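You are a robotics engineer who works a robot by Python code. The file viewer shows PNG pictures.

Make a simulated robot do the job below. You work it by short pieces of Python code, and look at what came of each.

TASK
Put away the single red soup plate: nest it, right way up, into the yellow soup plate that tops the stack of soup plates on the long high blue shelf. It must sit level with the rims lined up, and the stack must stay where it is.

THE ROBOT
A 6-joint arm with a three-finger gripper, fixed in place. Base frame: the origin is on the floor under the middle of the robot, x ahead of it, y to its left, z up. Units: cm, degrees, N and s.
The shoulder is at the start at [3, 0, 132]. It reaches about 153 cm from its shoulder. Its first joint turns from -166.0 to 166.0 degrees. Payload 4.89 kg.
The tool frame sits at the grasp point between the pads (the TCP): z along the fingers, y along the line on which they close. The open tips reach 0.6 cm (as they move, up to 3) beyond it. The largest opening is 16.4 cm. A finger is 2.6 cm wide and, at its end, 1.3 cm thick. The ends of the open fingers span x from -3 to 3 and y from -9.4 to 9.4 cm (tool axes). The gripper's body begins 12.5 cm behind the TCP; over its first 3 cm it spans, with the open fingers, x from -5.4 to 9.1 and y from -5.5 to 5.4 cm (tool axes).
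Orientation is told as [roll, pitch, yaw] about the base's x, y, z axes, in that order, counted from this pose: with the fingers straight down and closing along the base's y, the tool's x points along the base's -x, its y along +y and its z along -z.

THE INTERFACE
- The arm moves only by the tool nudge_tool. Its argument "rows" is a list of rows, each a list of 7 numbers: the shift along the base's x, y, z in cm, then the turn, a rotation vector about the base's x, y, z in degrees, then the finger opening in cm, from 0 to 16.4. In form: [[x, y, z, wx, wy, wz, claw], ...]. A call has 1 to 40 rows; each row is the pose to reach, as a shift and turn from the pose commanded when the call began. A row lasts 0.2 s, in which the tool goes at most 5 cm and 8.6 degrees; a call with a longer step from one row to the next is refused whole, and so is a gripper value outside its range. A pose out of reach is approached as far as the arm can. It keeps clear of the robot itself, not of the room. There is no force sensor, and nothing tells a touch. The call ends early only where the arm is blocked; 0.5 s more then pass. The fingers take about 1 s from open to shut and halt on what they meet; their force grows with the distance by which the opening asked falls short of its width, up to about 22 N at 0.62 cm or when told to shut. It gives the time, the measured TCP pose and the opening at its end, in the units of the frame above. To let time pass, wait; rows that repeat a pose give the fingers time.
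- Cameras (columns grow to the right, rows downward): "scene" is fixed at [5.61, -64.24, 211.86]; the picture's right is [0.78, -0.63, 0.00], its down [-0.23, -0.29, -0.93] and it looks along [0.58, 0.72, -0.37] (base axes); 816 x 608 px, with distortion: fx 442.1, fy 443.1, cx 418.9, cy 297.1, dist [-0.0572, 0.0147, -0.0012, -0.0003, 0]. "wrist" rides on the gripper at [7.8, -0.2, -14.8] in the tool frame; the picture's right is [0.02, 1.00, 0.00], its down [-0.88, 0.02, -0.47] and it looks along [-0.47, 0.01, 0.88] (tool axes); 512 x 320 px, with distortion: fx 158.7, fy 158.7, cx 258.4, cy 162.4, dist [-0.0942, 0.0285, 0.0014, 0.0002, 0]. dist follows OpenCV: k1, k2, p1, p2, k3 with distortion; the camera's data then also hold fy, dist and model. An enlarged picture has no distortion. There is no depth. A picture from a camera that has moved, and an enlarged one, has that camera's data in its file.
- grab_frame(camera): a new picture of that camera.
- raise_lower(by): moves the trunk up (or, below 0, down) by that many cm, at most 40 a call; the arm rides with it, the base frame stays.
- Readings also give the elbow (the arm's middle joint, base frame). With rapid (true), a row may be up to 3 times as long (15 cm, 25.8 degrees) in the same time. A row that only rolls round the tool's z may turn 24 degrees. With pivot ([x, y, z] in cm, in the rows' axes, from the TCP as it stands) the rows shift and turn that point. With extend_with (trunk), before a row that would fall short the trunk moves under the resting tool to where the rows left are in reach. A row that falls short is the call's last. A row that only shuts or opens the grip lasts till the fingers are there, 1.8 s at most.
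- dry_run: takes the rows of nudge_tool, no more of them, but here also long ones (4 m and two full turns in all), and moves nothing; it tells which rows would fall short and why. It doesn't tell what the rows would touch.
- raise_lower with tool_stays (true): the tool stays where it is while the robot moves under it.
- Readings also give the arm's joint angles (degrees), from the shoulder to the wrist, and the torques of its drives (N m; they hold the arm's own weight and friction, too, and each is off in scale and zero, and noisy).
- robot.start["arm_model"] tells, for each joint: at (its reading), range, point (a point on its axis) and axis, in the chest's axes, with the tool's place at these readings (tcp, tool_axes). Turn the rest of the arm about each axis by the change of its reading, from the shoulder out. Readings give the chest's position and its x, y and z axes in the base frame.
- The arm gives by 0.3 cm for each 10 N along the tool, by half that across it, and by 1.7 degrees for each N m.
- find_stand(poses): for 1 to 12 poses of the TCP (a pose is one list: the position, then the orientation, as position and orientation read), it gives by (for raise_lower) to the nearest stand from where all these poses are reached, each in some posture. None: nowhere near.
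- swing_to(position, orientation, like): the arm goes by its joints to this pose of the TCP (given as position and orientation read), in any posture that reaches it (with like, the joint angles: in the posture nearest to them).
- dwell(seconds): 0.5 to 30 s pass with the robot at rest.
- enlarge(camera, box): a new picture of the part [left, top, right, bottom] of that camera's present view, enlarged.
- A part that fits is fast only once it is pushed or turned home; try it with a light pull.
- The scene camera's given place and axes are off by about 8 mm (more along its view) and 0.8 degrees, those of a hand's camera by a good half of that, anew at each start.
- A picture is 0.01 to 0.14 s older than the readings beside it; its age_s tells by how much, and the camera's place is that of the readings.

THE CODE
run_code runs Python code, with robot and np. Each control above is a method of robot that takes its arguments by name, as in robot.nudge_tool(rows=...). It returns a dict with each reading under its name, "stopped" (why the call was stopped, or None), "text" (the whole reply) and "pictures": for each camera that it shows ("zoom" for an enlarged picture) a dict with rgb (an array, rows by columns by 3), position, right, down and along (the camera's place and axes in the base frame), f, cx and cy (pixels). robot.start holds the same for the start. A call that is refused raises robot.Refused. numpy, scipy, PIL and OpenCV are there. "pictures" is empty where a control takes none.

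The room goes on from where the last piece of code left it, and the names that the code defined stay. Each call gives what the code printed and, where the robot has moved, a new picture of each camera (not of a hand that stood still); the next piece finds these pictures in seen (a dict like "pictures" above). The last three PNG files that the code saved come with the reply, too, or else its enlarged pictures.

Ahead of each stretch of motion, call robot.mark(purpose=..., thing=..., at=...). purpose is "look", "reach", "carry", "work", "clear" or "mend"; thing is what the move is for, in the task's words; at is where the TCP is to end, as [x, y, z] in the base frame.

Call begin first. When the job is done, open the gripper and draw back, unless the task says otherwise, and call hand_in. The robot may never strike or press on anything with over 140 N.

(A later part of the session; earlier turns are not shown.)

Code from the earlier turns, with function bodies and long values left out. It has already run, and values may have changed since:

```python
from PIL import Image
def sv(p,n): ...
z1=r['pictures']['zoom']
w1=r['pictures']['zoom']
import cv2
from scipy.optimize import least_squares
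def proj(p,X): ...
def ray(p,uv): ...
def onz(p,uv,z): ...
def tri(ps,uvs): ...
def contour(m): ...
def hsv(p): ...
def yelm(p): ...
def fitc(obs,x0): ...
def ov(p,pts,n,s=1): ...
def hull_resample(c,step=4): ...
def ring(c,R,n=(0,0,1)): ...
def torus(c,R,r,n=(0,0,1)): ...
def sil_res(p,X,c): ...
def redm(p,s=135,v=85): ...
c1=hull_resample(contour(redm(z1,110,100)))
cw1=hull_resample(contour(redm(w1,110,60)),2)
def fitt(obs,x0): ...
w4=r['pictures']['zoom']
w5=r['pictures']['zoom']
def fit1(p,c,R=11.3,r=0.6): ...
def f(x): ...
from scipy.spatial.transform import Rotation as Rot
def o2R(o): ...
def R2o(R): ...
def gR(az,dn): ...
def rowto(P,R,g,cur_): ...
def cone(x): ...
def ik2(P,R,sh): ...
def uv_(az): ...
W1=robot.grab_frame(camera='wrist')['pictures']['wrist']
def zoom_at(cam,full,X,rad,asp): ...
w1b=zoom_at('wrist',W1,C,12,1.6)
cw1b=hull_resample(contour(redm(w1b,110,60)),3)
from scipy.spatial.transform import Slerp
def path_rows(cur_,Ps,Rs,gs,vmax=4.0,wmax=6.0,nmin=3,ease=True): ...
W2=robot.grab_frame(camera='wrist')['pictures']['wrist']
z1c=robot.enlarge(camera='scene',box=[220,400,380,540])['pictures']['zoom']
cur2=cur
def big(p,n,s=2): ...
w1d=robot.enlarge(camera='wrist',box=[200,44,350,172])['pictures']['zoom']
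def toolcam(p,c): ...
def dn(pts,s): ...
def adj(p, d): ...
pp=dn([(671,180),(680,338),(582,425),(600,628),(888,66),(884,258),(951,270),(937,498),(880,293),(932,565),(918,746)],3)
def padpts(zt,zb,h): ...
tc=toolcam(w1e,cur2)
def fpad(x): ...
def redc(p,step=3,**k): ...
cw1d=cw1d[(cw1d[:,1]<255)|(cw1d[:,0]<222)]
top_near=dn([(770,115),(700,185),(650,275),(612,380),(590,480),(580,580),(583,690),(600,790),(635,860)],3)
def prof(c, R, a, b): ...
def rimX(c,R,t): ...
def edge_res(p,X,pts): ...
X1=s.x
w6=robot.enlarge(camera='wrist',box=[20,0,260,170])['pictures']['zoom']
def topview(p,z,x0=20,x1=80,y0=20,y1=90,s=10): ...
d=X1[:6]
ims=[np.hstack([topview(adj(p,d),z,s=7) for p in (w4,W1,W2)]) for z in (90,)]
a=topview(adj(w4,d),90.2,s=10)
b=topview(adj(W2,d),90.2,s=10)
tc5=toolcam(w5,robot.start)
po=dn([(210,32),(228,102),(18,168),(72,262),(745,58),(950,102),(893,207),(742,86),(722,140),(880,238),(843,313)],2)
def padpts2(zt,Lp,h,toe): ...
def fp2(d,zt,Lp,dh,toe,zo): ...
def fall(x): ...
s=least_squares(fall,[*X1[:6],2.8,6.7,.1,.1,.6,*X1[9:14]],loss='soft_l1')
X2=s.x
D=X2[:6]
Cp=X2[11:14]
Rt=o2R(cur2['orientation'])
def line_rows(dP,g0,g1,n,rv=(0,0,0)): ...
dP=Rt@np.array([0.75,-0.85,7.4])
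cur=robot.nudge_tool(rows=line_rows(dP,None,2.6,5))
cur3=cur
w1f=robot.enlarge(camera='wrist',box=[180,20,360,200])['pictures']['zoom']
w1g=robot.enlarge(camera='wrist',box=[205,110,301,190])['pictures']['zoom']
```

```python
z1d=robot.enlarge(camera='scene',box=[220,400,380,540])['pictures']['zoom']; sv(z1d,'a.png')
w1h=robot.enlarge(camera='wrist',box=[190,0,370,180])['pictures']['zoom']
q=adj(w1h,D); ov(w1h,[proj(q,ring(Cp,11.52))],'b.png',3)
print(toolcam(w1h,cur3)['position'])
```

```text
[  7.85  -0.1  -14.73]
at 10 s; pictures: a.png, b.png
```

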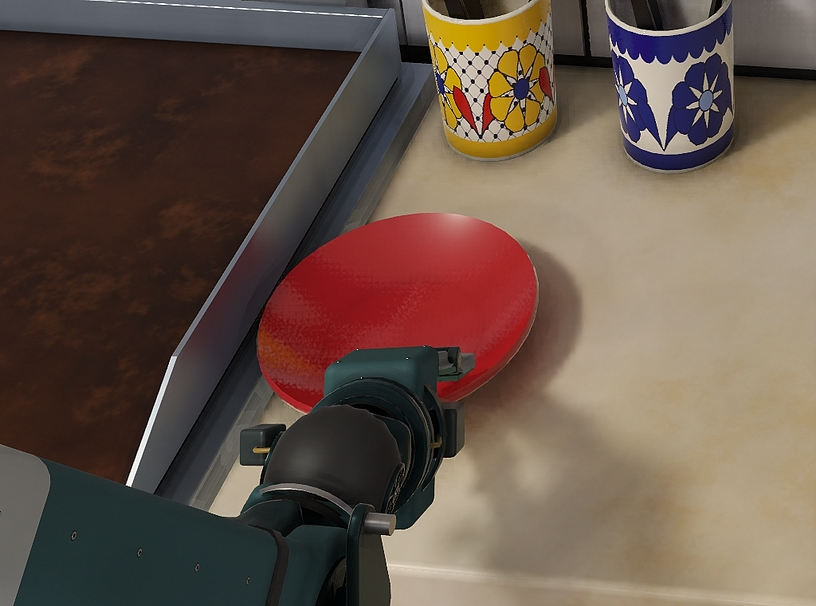

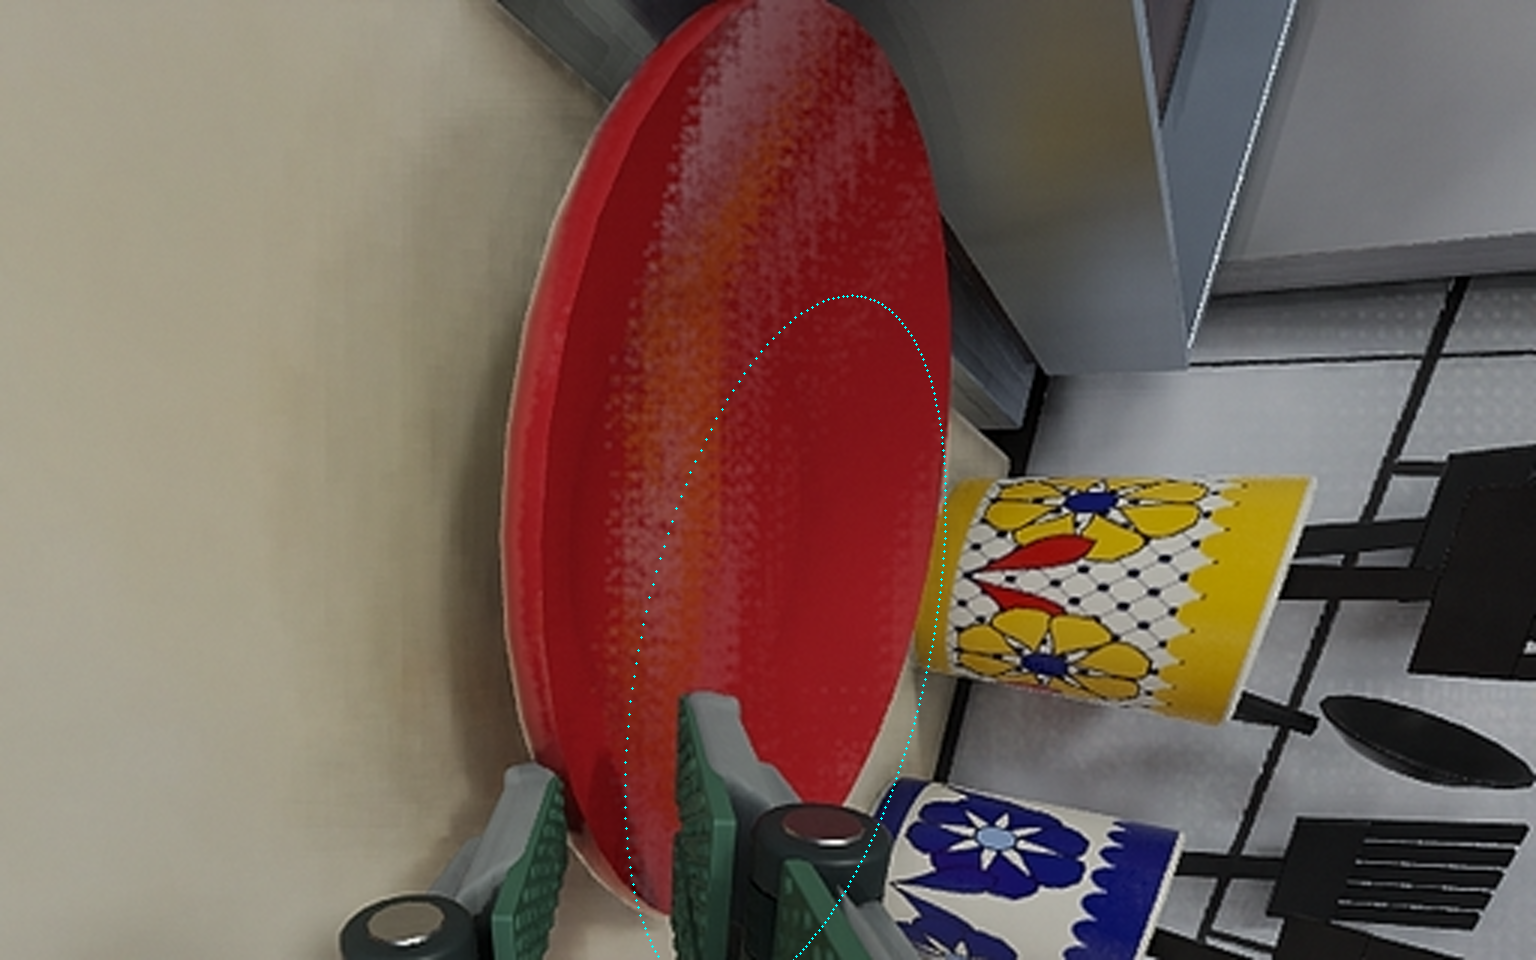

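```python
def rimXn(c,R,t,n):
    c=np.array(c); n=np.array([n[0],n[1],1.]);n/=np.linalg.norm(n)
    return np.vstack([ring(c,R-0.12,n),ring(c-n*t*.3,R,n),ring(c-n*t*.65,R-0.08,n),ring(c-n*t,R-0.4,n),ring(c-n*(t+3),R-0.4-3/np.tan(np.radians(37)),n)])
m=redm(w1h,90,55); m[:,318:]=0; m[150:,315:]=0
ch=hull_resample(contour(m),3); ch=ch[(ch[:,1]>3)&((ch[:,1]<245)|((ch[:,0]>285)&(ch[:,1]<262)))]
tn=dn([(690,45),(640,125),(590,245),(560,370),(545,500),(542,620),(548,720),(565,800),(600,870)],3)
Rp,tp=X2[14],X2[15]
def fw(x,p,c,tn_,free=True):
    n=x[3:5] if free else (0,0); q=adj(p,D)
    return np.r_[sil_res(q,rimXn(x[:3],Rp,tp,n),c)/3,edge_res(q,ring(x[:3],Rp-.12,(*n,1)),tn_)]
s=least_squares(fw,[46,57,95,0,0],args=(w1h,ch,tn),loss='soft_l1'); print('wrist free',s.x,np.degrees(s.x[3:]),np.std(s.fun)); Xn=s.x
s=least_squares(fw,[46,57,95],args=(w1h,ch,tn,False),loss='soft_l1'); print('wrist level',s.x,np.std(s.fun))
q=adj(w1h,D); ov(w1h,[ch,proj(q,ring(Xn[:3],Rp-.12,(*Xn[3:],1)))],'a.png',3)
def fs(x,p,c): return sil_res(p,rimXn(x[:3],Rp,tp,x[3:5] if len(x)>3 else (0,0)),c)
cd=hull_resample(contour(redm(z1d,110,100))); cd=cd[(cd[:,1]<360)|(cd[:,0]<300)|(cd[:,0]>480)]
cc=hull_resample(contour(redm(z1c,110,100))); cc=cc[(cc[:,1]<345)|(cc[:,0]>470)]
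for p,c in [(z1,c1),(z1c,cc),(z1d,cd)]:
    s=least_squares(fs,[50,57,95,0,0],args=(p,c),loss='soft_l1');s2=least_squares(fs,[50,57,95],args=(p,c),loss='soft_l1'); print(s.x[:3],np.degrees(s.x[3:]),np.std(s.fun),s2.x,np.std(s2.fun))
Rt3=o2R(cur3['orientation']); rg=(ring(Xn[:3],Rp-.12,(*Xn[3:],1))-cur3['position'])@Rt3
print((Xn[:3]-cur3['position'])@Rt3, rg[(np.abs(rg[:,0])<3.2)&(rg[:,2]<10)][::2])
```

```text
wrist free [45.54 57.84 95.35  0.01  0.01] [0.35 0.61] 0.467788117945933
wrist level [45.65 58.18 95.14] 0.5897396068490516
[53.18 57.95 94.92] [-0.46  0.47] 0.49970888031884747 [53.31 58.25 94.62] 0.8036533018985853
[53.24 58.16 94.74] [-0.6   0.48] 0.4608788026017847 [53.47 58.64 94.28] 0.6793188777253093
[47.68 58.81 94.45] [-0.94  0.44] 0.6433120735663008 [47.76 58.98 94.27] 1.022492993538494
[ 4.86  5.55 10.38] [[ 2.92 -1.15  1.21]
 [ 2.33 -1.08  1.31]
 [ 1.75 -0.99  1.42]
 [ 1.17 -0.88  1.56]
 [ 0.6  -0.75  1.73]
 [ 0.05 -0.61  1.92]
 [-0.49 -0.45  2.13]
 [-1.02 -0.27  2.37]
 [-1.53 -0.08  2.63]
 [-2.02  0.13  2.9 ]
 [-2.5   0.35  3.2 ]
 [-2.95  0.59  3.52]]
at 10 s; pictures: a.png
```

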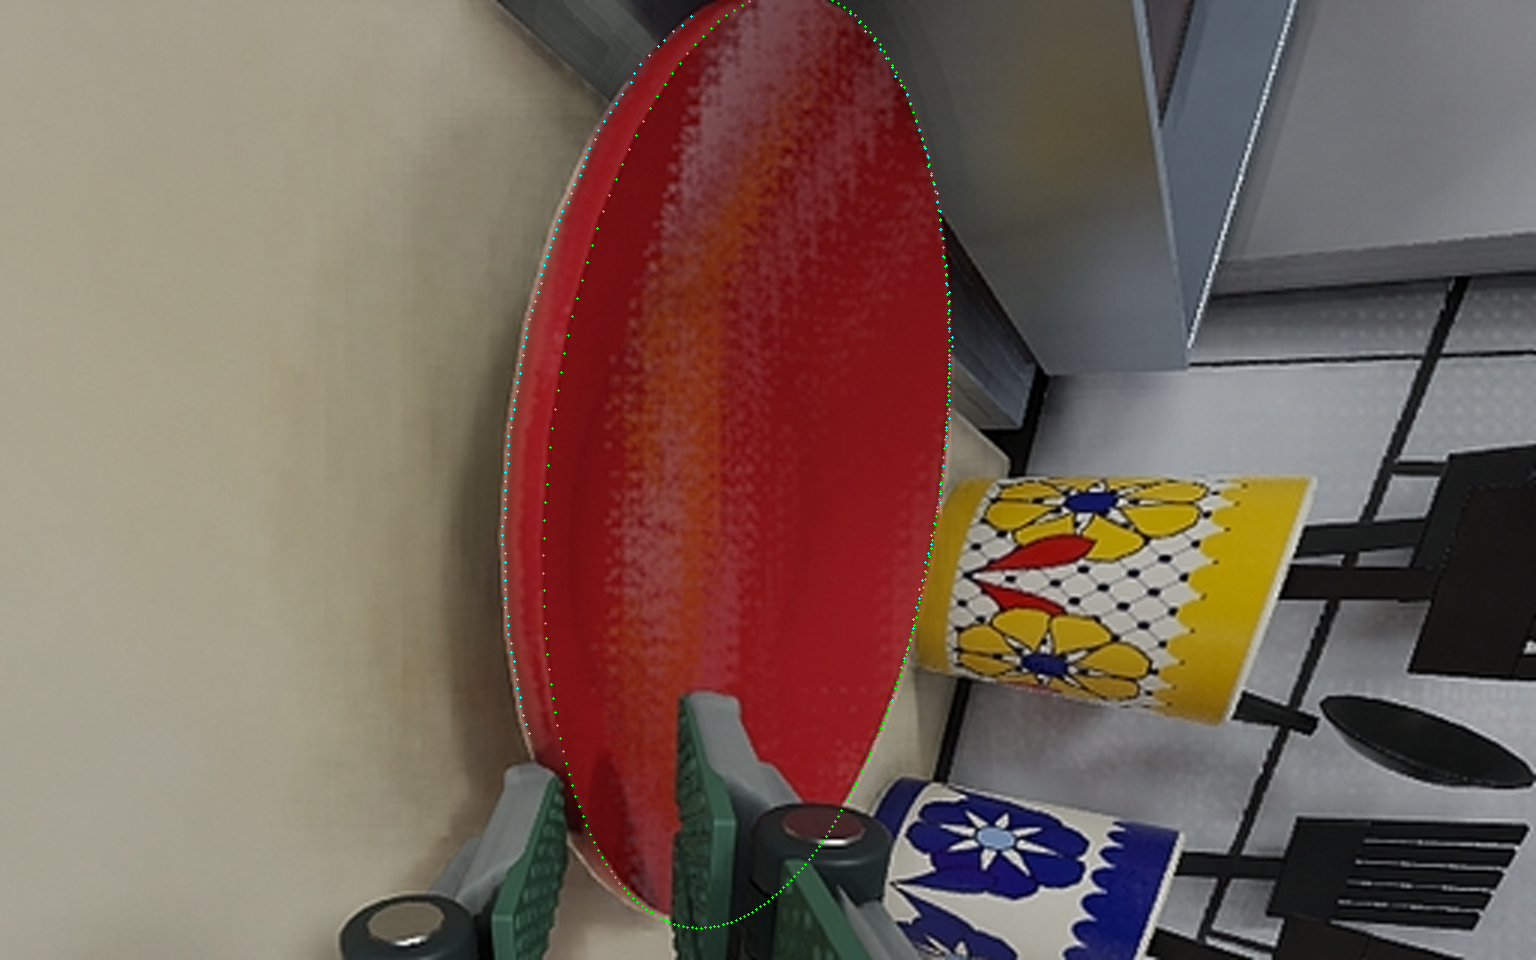

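```python
AZ=68; G=gR(AZ,36.5); Cn=np.array([45.6,58.0,95.25]); T=Cn-11.52*uv_(AZ)
Ppre=T-G@np.array([0,0.2,4.3]); print(Ppre,cur3['position'])
P0=np.array(cur3['position']); Rs=Slerp([0,1],Rot.from_matrix([Rt3,G]))
way=[(P0-Rt3[:,2]*1.0,0.0),(P0-Rt3[:,2]*2.2,0.08)]
Pa=way[-1][0]
for a in (.3,.6,.87,1): way.append((Pa+(Ppre-Pa)*a-G[:,2]*0.5*np.sin(np.pi*a),a))
rows=[]
for P,a in way:
    R=Rs(a).as_matrix(); rows.append([float(v) for v in rowto(P,R,2.6,cur3)])
    rg=(ring(Cn,Rp)-P)@R; k=(np.abs(rg[:,0])<3)&(rg[:,2]<12); print(P,rg[k][:,2].min())
print(robot.dry_run(rows=rows)['text'])
robot.mark(purpose='mend',thing='red soup plate',at=[float(v) for v in Ppre])
cur=robot.nudge_tool(rows=rows); print(cur['text']); cur4=cur
w1i=robot.enlarge(camera='wrist',box=[190,10,370,190])['pictures']['zoom']
q=adj(w1i,D); ov(w1i,[proj(q,ring(Cn,Rp-.12))],'a.png',3)
z1e=robot.enlarge(camera='scene',box=[220,400,380,540])['pictures']['zoom']; sv(z1e,'b.png')
```

```text
[39.95 44.   97.65] [42.81, 45.52, 97.12]
[42.35 44.86 97.72] 2.3975604388711185
[41.8  44.08 98.44] 3.639384284368771
[41.12 43.75 98.44] 4.22118024866727
[40.54 43.68 98.25] 4.5235851933057125
[40.13 43.87 97.87] 4.372794793665053
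[39.95 44.   97.65] 4.2033951131727365
every row is in reach
clock: 11.9
position: [40.03, 43.94, 97.7]
orientation: [53.7, -0.2, -21.8]
grip_width: 2.57
joint angles: [-37.8, -5.9, 0.0, 144.7, 34.4, 46.0, 45.3]
joint torques: [0.7, -14.94, -0.41, -23.09, 1.29, -1.81, -0.04]
elbow: [-1.92, -3.41, 160.1]
joints allow a turn about the tool's z of: [120.0, -210.0]
trunk travel left (down, up): [-5.7, 33.3]
chest position: [0.04, 0.11, 101.11]
chest axes: [[1.0, 0.0, -0.0001], [0.0, 1.0, 0.0001], [0.0001, -0.0001, 1.0]]
at 12 s; pictures: scene, wrist, a.png, b.png
```

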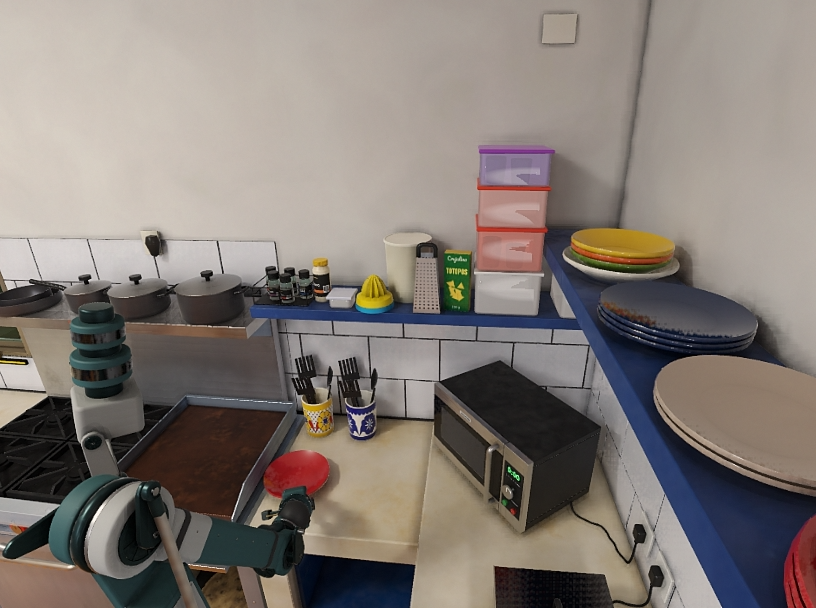

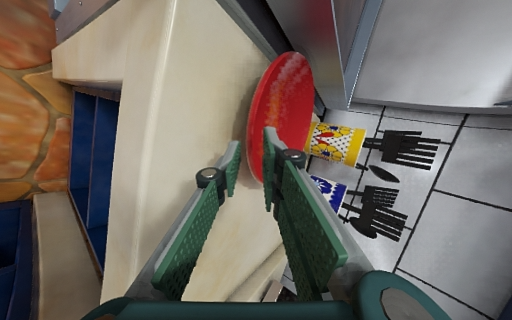

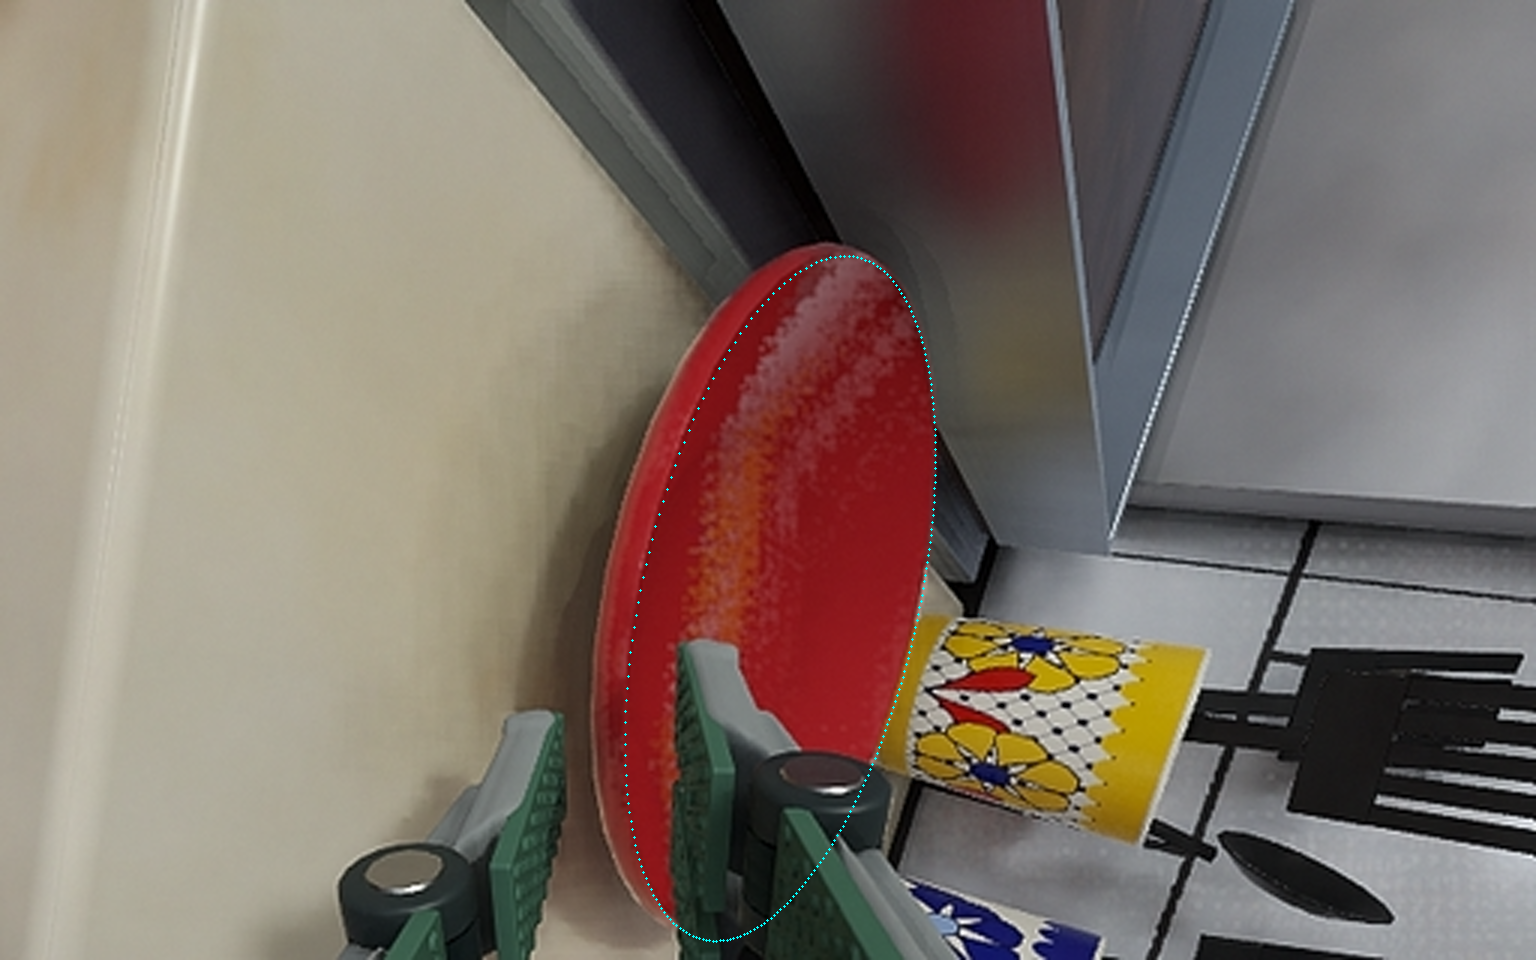

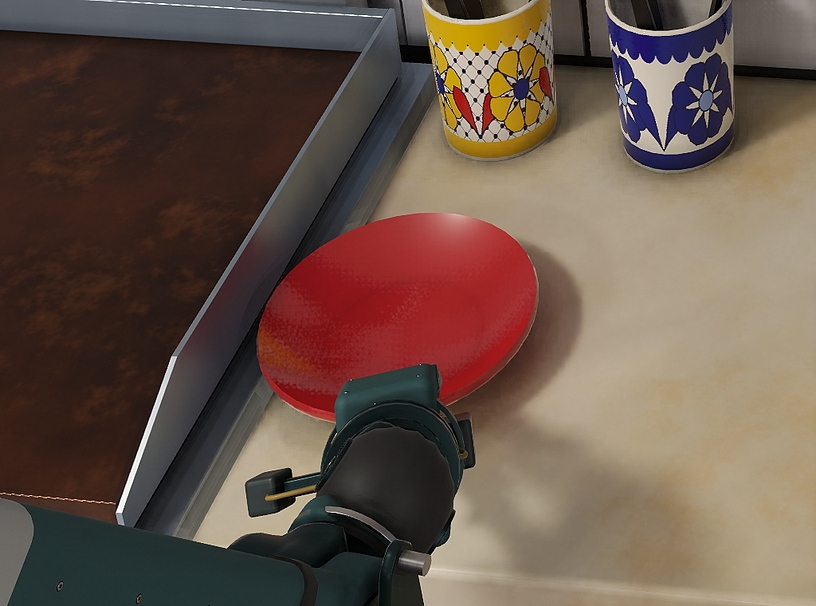

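```python
m=redm(w1i,90,55); m[:,314:]=0
ci=hull_resample(contour(m),3); ci=ci[((ci[:,1]<250)|(ci[:,0]<218))]
tni=dn([(790,280),(730,360),(680,450),(648,555),(630,660),(625,740),(632,830),(655,895)],3)
Rt4=o2R(cur4['orientation'])
for free in (True,False):
    s=least_squares(fw,[46,57,95,0,0][:5 if free else 3],args=(w1i,ci,tni,free),loss='soft_l1'); x=s.x
    rg=(ring(x[:3],Rp-.12,(*x[3:],1) if free else (0,0,1))-cur4['position'])@Rt4
    print(x,np.std(s.fun),(x[:3]-cur4['position'])@Rt4,rg[rg[:,2].argmin()])
Tt=rg[rg[:,2].argmin()]; ct=(x[:3]-cur4['position'])@Rt4
dT=np.array([ct[0],Tt[1]-0.2,Tt[2]+0.95]); print(dT)
assert abs(dT[0])<0.6 and abs(dT[1])<0.35 and 4.6<dT[2]<5.9
Pg=cur4['position']+Rt4@dT
robot.mark(purpose='reach',thing='red soup plate',at=[float(v) for v in Pg])
cur=robot.nudge_tool(rows=line_rows(Rt4@dT,None,2.6,5)); print(cur['text']); cur5=cur
w1j=robot.enlarge(camera='wrist',box=[190,30,370,210])['pictures']['zoom']
q=adj(w1j,D); ov(w1j,[proj(q,ring(x[:3],Rp-.12))],'a.png',3)
w1k=robot.enlarge(camera='wrist',box=[205,120,301,200])['pictures']['zoom']; big(w1k,'b.png',2)
```

```text
[45.51 58.12 95.16  0.01  0.  ] 0.2977116200620128 [ 0.19  6.95 13.75] [0.33 0.19 4.43]
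[45.56 58.17 95.17] 0.3540216548665863 [ 0.16  7.   13.8 ] [0.3  0.18 4.52]
[ 0.16 -0.02  5.47]
clock: 13.4
position: [41.57, 48.1, 94.49]
orientation: [53.4, -0.1, -21.8]
grip_width: 2.57
joint angles: [-41.4, 3.2, 0.0, 151.5, 31.3, 44.2, 49.7]
joint torques: [0.65, -21.12, 0.46, -19.74, 1.09, -1.9, -0.07]
elbow: [5.52, 2.18, 160.26]
joints allow a turn about the tool's z of: [120.0, -220.0]
trunk travel left (down, up): [-5.7, 33.3]
chest position: [0.03, 0.12, 101.11]
chest axes: [[1.0, 0.0, 0.0], [0.0, 1.0, 0.0], [0.0, 0.0, 1.0]]
at 13 s; pictures: scene, wrist, a.png, b.png
```

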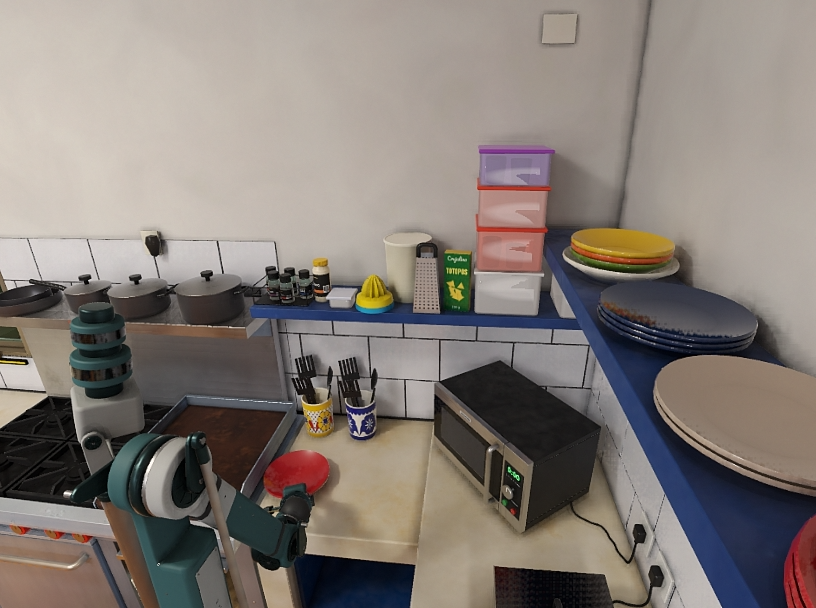

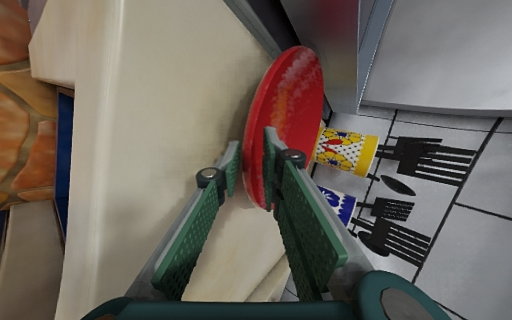

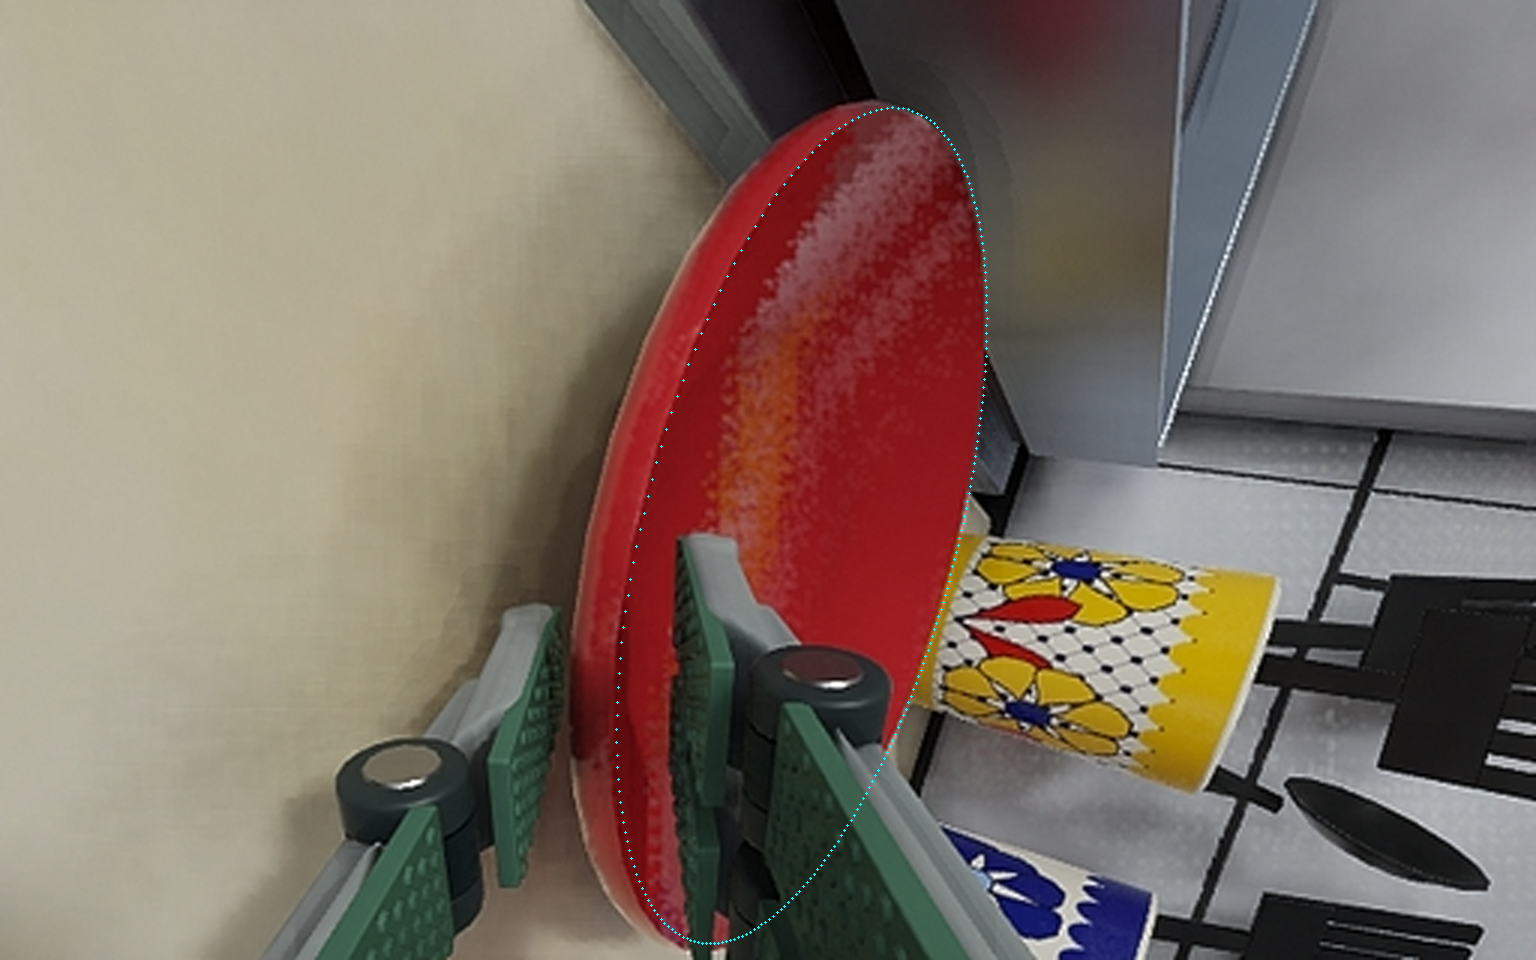

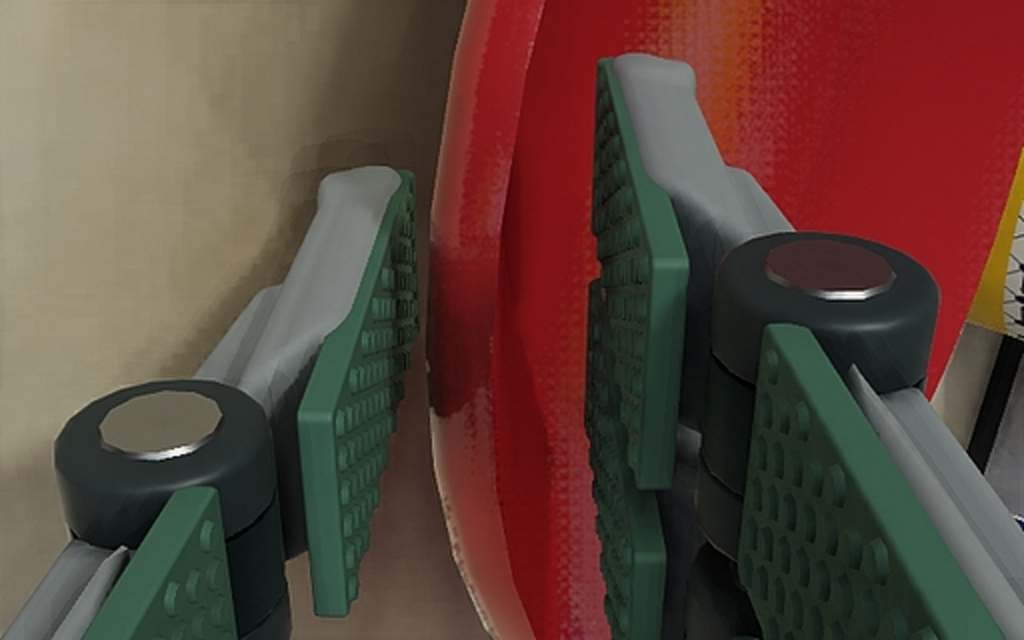

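```python
cur=robot.nudge_tool(rows=[[0,0,0,0,0,0,0]]); print(cur['text']); cur6=cur
w1l=robot.enlarge(camera='wrist',box=[190,30,370,210])['pictures']['zoom']
q=adj(w1l,D); ov(w1l,[proj(q,ring(x[:3],Rp-.12))],'a.png',3)
w1m=robot.enlarge(camera='wrist',box=[205,120,301,200])['pictures']['zoom']; big(w1m,'b.png',2)
```

```text
clock: 14.1
position: [41.58, 48.08, 94.46]
orientation: [53.3, 0.1, -22.0]
grip_width: 1.21
joint angles: [-41.3, 3.2, 0.0, 151.4, 31.3, 44.4, 49.8]
joint torques: [-0.61, -21.74, -0.48, -20.02, 1.46, -2.42, -0.11]
elbow: [5.52, 2.18, 160.26]
joints allow a turn about the tool's z of: [120.0, -220.0]
trunk travel left (down, up): [-5.7, 33.3]
chest position: [0.04, 0.12, 101.1]
chest axes: [[1.0, 0.0, -0.0001], [0.0, 1.0, 0.0], [0.0001, 0.0, 1.0]]
at 14 s; pictures: scene, wrist, a.png, b.png
```

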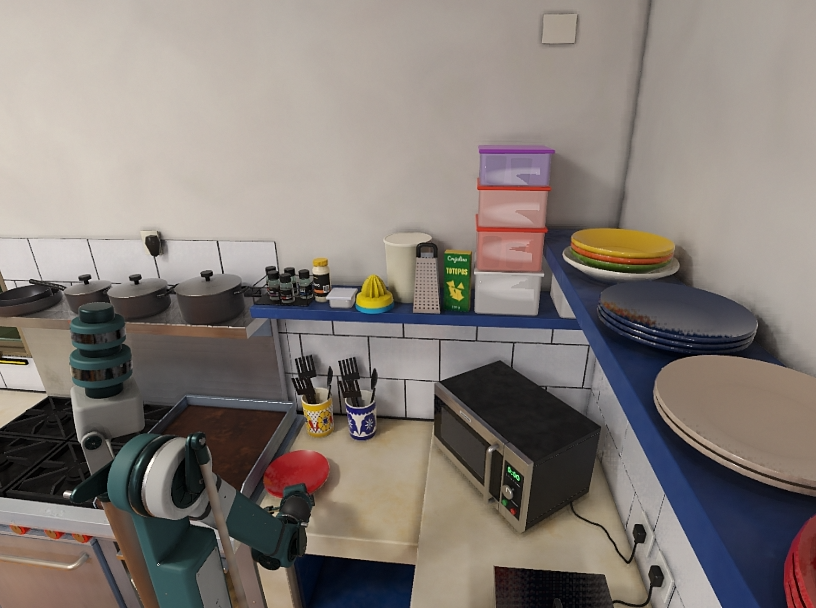

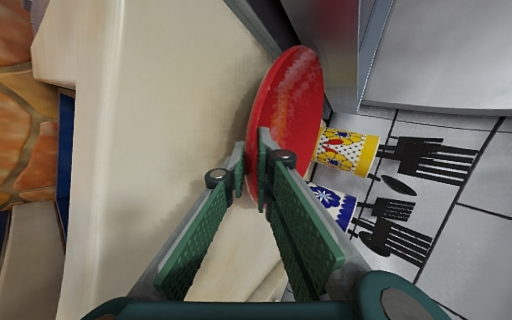

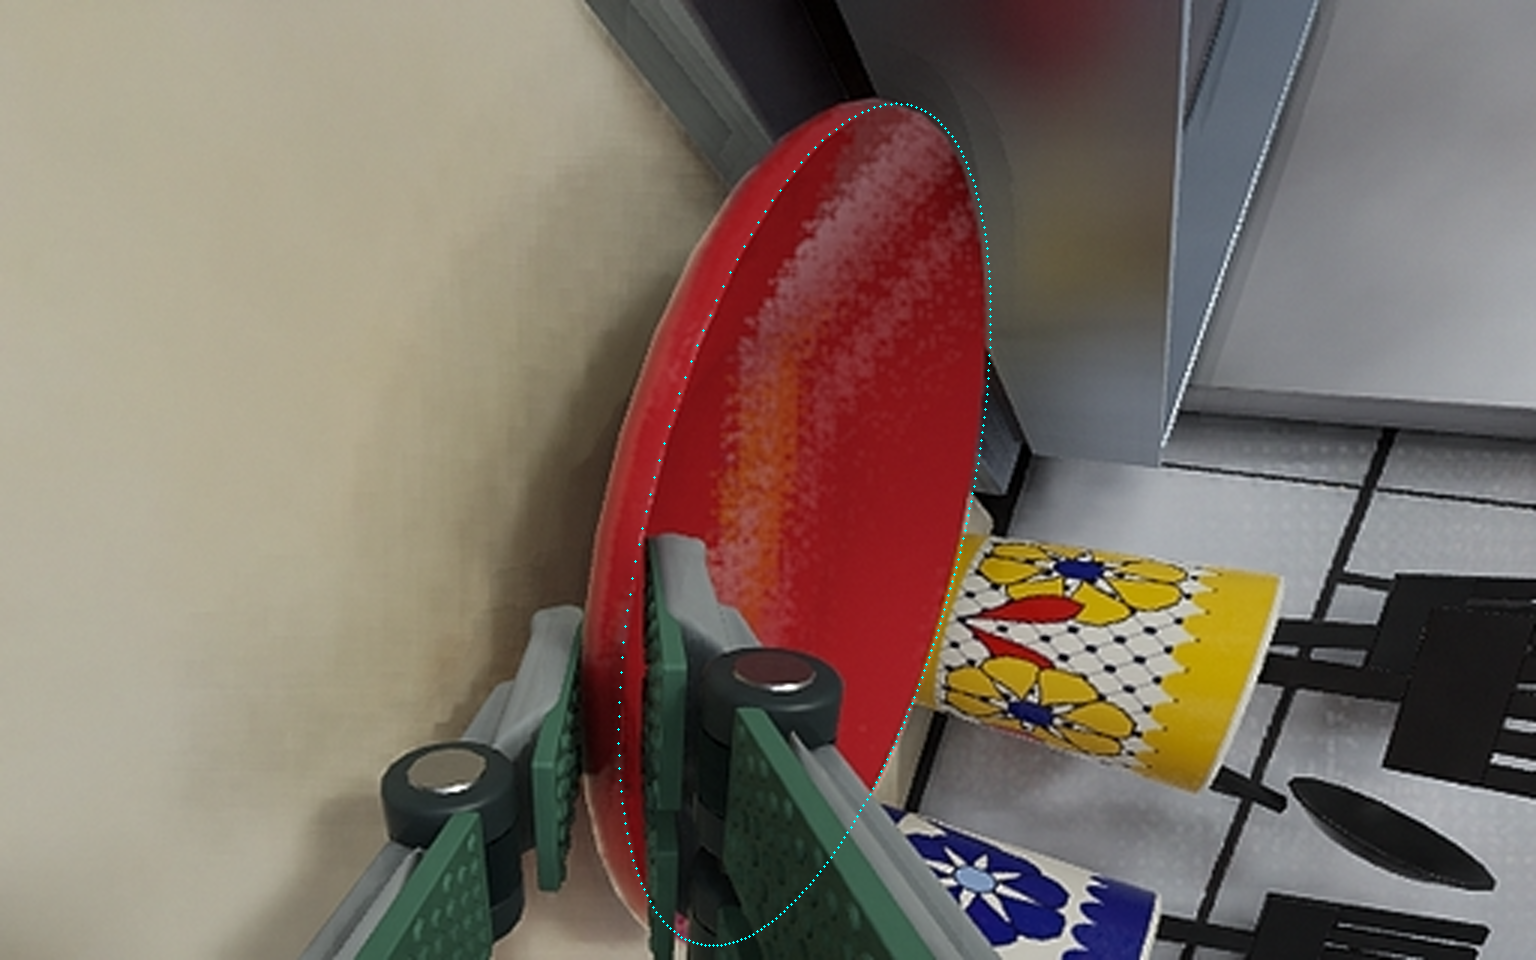

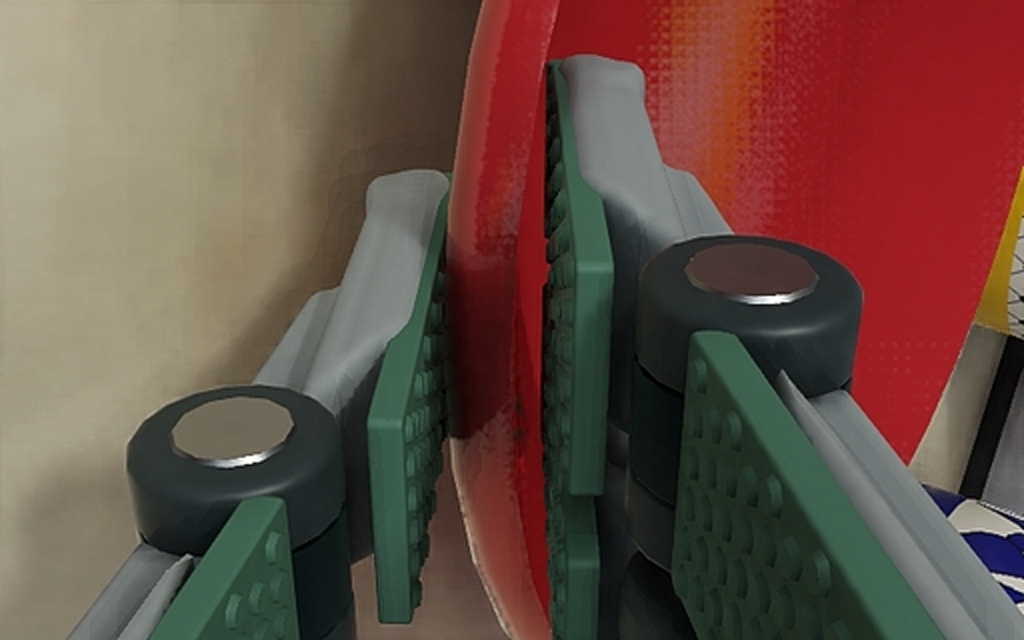

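```python
Rt6=o2R(cur6['orientation']); P0=np.array(cur6['position'])
Rz=lambda a: Rot.from_euler('z',a,degrees=True).as_matrix()
rows=[[0.15,-0.15,0.7,0,0,0,0],[0.5,-0.5,2.2,0,0,-0.3,0],[1.1,-1.2,4.3,0,0,-1.2,0],[1.9,-2.1,6.6,0,0,-2.5,0],[2.6,-2.9,8.6,0,0,-3.7,0],[3.0,-3.4,10,0,0,-4.5,0]]
print(robot.dry_run(rows=rows)['text'])
robot.mark(purpose='carry',thing='red soup plate',at=[96,-14,187])
cur=robot.nudge_tool(rows=rows); print(cur['text']); cur7=cur
w1n=robot.enlarge(camera='wrist',box=[190,30,370,210])['pictures']['zoom']
Rt7=o2R(cur7['orientation']); 
pred=(ring(x[:3],Rp-.12)-P0)@Rt6@Rt7.T+cur7['position']
q=adj(w1n,D); ov(w1n,[proj(q,pred)],'a.png',3)
z1f=robot.enlarge(camera='scene',box=[230,380,390,520])['pictures']['zoom']; sv(z1f,'b.png')
```

```text
every row is in reach
clock: 15.8
position: [44.5, 44.71, 104.58]
orientation: [52.6, 0.0, -26.4]
grip_width: 1.28
joint angles: [-37.3, -11.4, 0.0, 132.0, 30.0, 44.5, 50.8]
joint torques: [0.8, -14.33, -0.47, -30.16, 1.62, -3.4, 0.15]
elbow: [-6.21, -7.19, 159.31]
joints allow a turn about the tool's z of: [120.0, -220.0]
trunk travel left (down, up): [-5.7, 33.3]
chest position: [0.04, 0.13, 101.1]
chest axes: [[1.0, 0.0, -0.0001], [0.0, 1.0, -0.0001], [0.0001, 0.0001, 1.0]]
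at 16 s; pictures: scene, wrist, a.png, b.png
```

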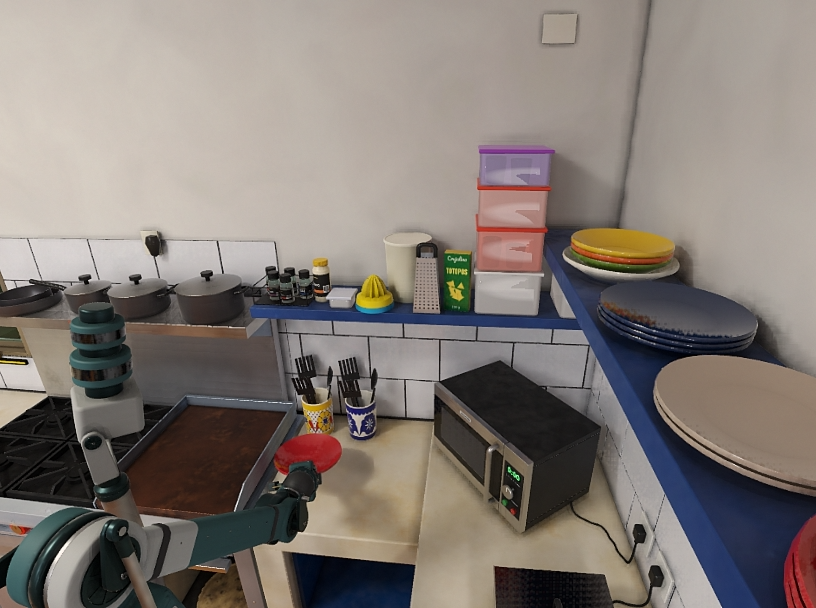

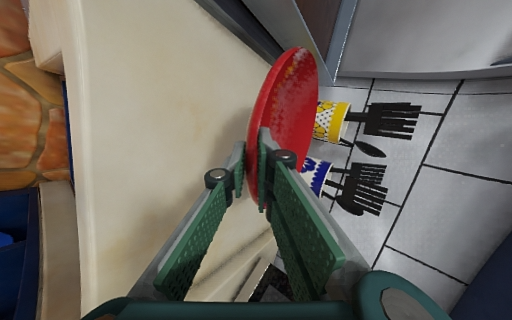

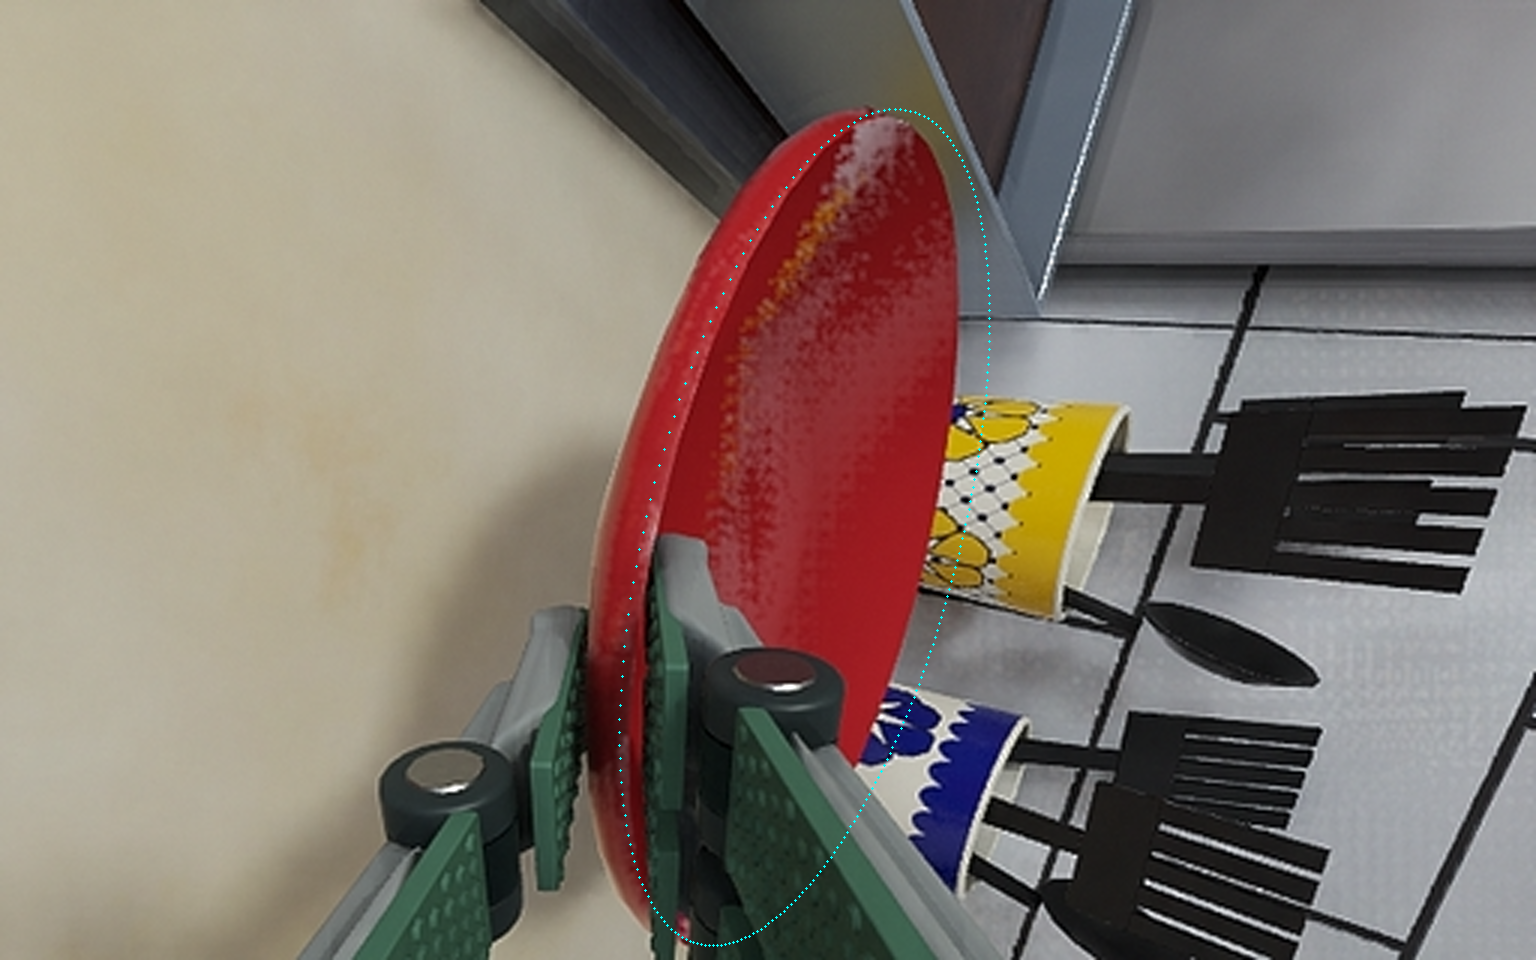

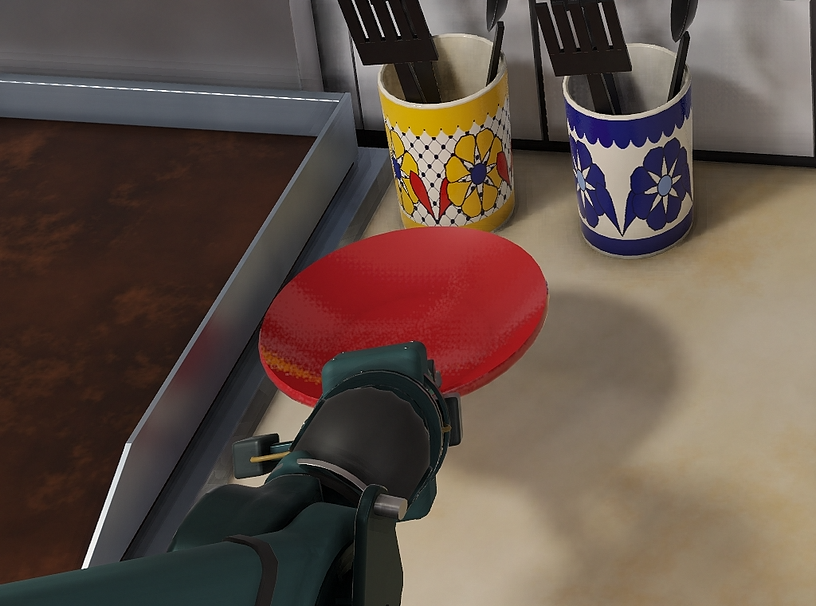

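```python
def inhand(p,c_,tn_,verbose=True):
    m=redm(p,90,45); m[:,325:]=0; m[:30]=0
    m[130:,318:]=0
    cc=hull_resample(contour(m),3); cc=cc[((cc[:,1]<245)|(cc[:,0]<212))]
    Rt=o2R(c_['orientation'])
    s=least_squares(fw,[*(c_['position']+Rt@[0,6,8.5]),0,0],args=(p,cc,tn_,True),loss='soft_l1'); x=s.x
    n=np.array([*x[3:],1]);n/=np.linalg.norm(n)
    ct=(x[:3]-c_['position'])@Rt; nt=n@Rt; rg=(ring(x[:3],Rp-.12,n)-c_['position'])@Rt
    if verbose: print('world',x[:3],'tilt',np.degrees(x[3:]),'res',np.std(s.fun),'tool c',ct,'n',np.round(nt,3),'angle',np.degrees(np.arctan2(-nt[2],nt[1])),'near',rg[rg[:,2].argmin()])
    return x,ct,nt,cc
tnn=dn([(830,150),(775,215),(725,300),(692,400),(665,490),(645,580),(634,670),(630,760)],3)
xh,ct,nt,cc=inhand(w1n,cur7,tnn)
q=adj(w1n,D); ov(w1n,[cc,proj(q,ring(xh[:3],Rp-.12,(*xh[3:],1)))],'a.png',3)
nb=uv_(44); print('far edge along back-wall normal',xh[:3]@nb+Rp)
cur=robot.raise_lower(by=31); print(cur['text']); cur8=cur
w1o=robot.enlarge(camera='wrist',box=[190,30,370,210])['pictures']['zoom']
Rt8=o2R(cur8['orientation']); q=adj(w1o,D); ov(w1o,[proj(q,ring(ct,Rp-.12,nt)@Rt8.T+cur8['position'])],'b.png',3)
```

```text
world [ 49.51  54.81 104.45] tilt [2.53 3.49] res 0.5326391408499566 tool c [0.01 6.74 9.03] n [-0.01  0.84 -0.55] angle 33.15355906842357 near [ 0.1   0.44 -0.61]
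far edge along back-wall normal 85.32719801547603
clock: 20.1
position: [44.39, 44.71, 135.34]
orientation: [53.5, 0.0, -26.5]
grip_width: 1.28
joint angles: [-37.0, -11.4, 0.0, 132.5, 31.2, 44.0, 49.9]
joint torques: [-0.41, -14.03, 0.16, -30.0, 2.2, -3.45, -0.08]
elbow: [-6.68, -7.02, 190.03]
trunk travel left (down, up): [-36.7, 2.3]
chest position: [0.03, 0.09, 131.91]
chest axes: [[1.0, 0.0, -0.0001], [0.0, 1.0, -0.0001], [0.0001, 0.0001, 1.0]]
at 20 s; pictures: scene, wrist, a.png, b.png
```

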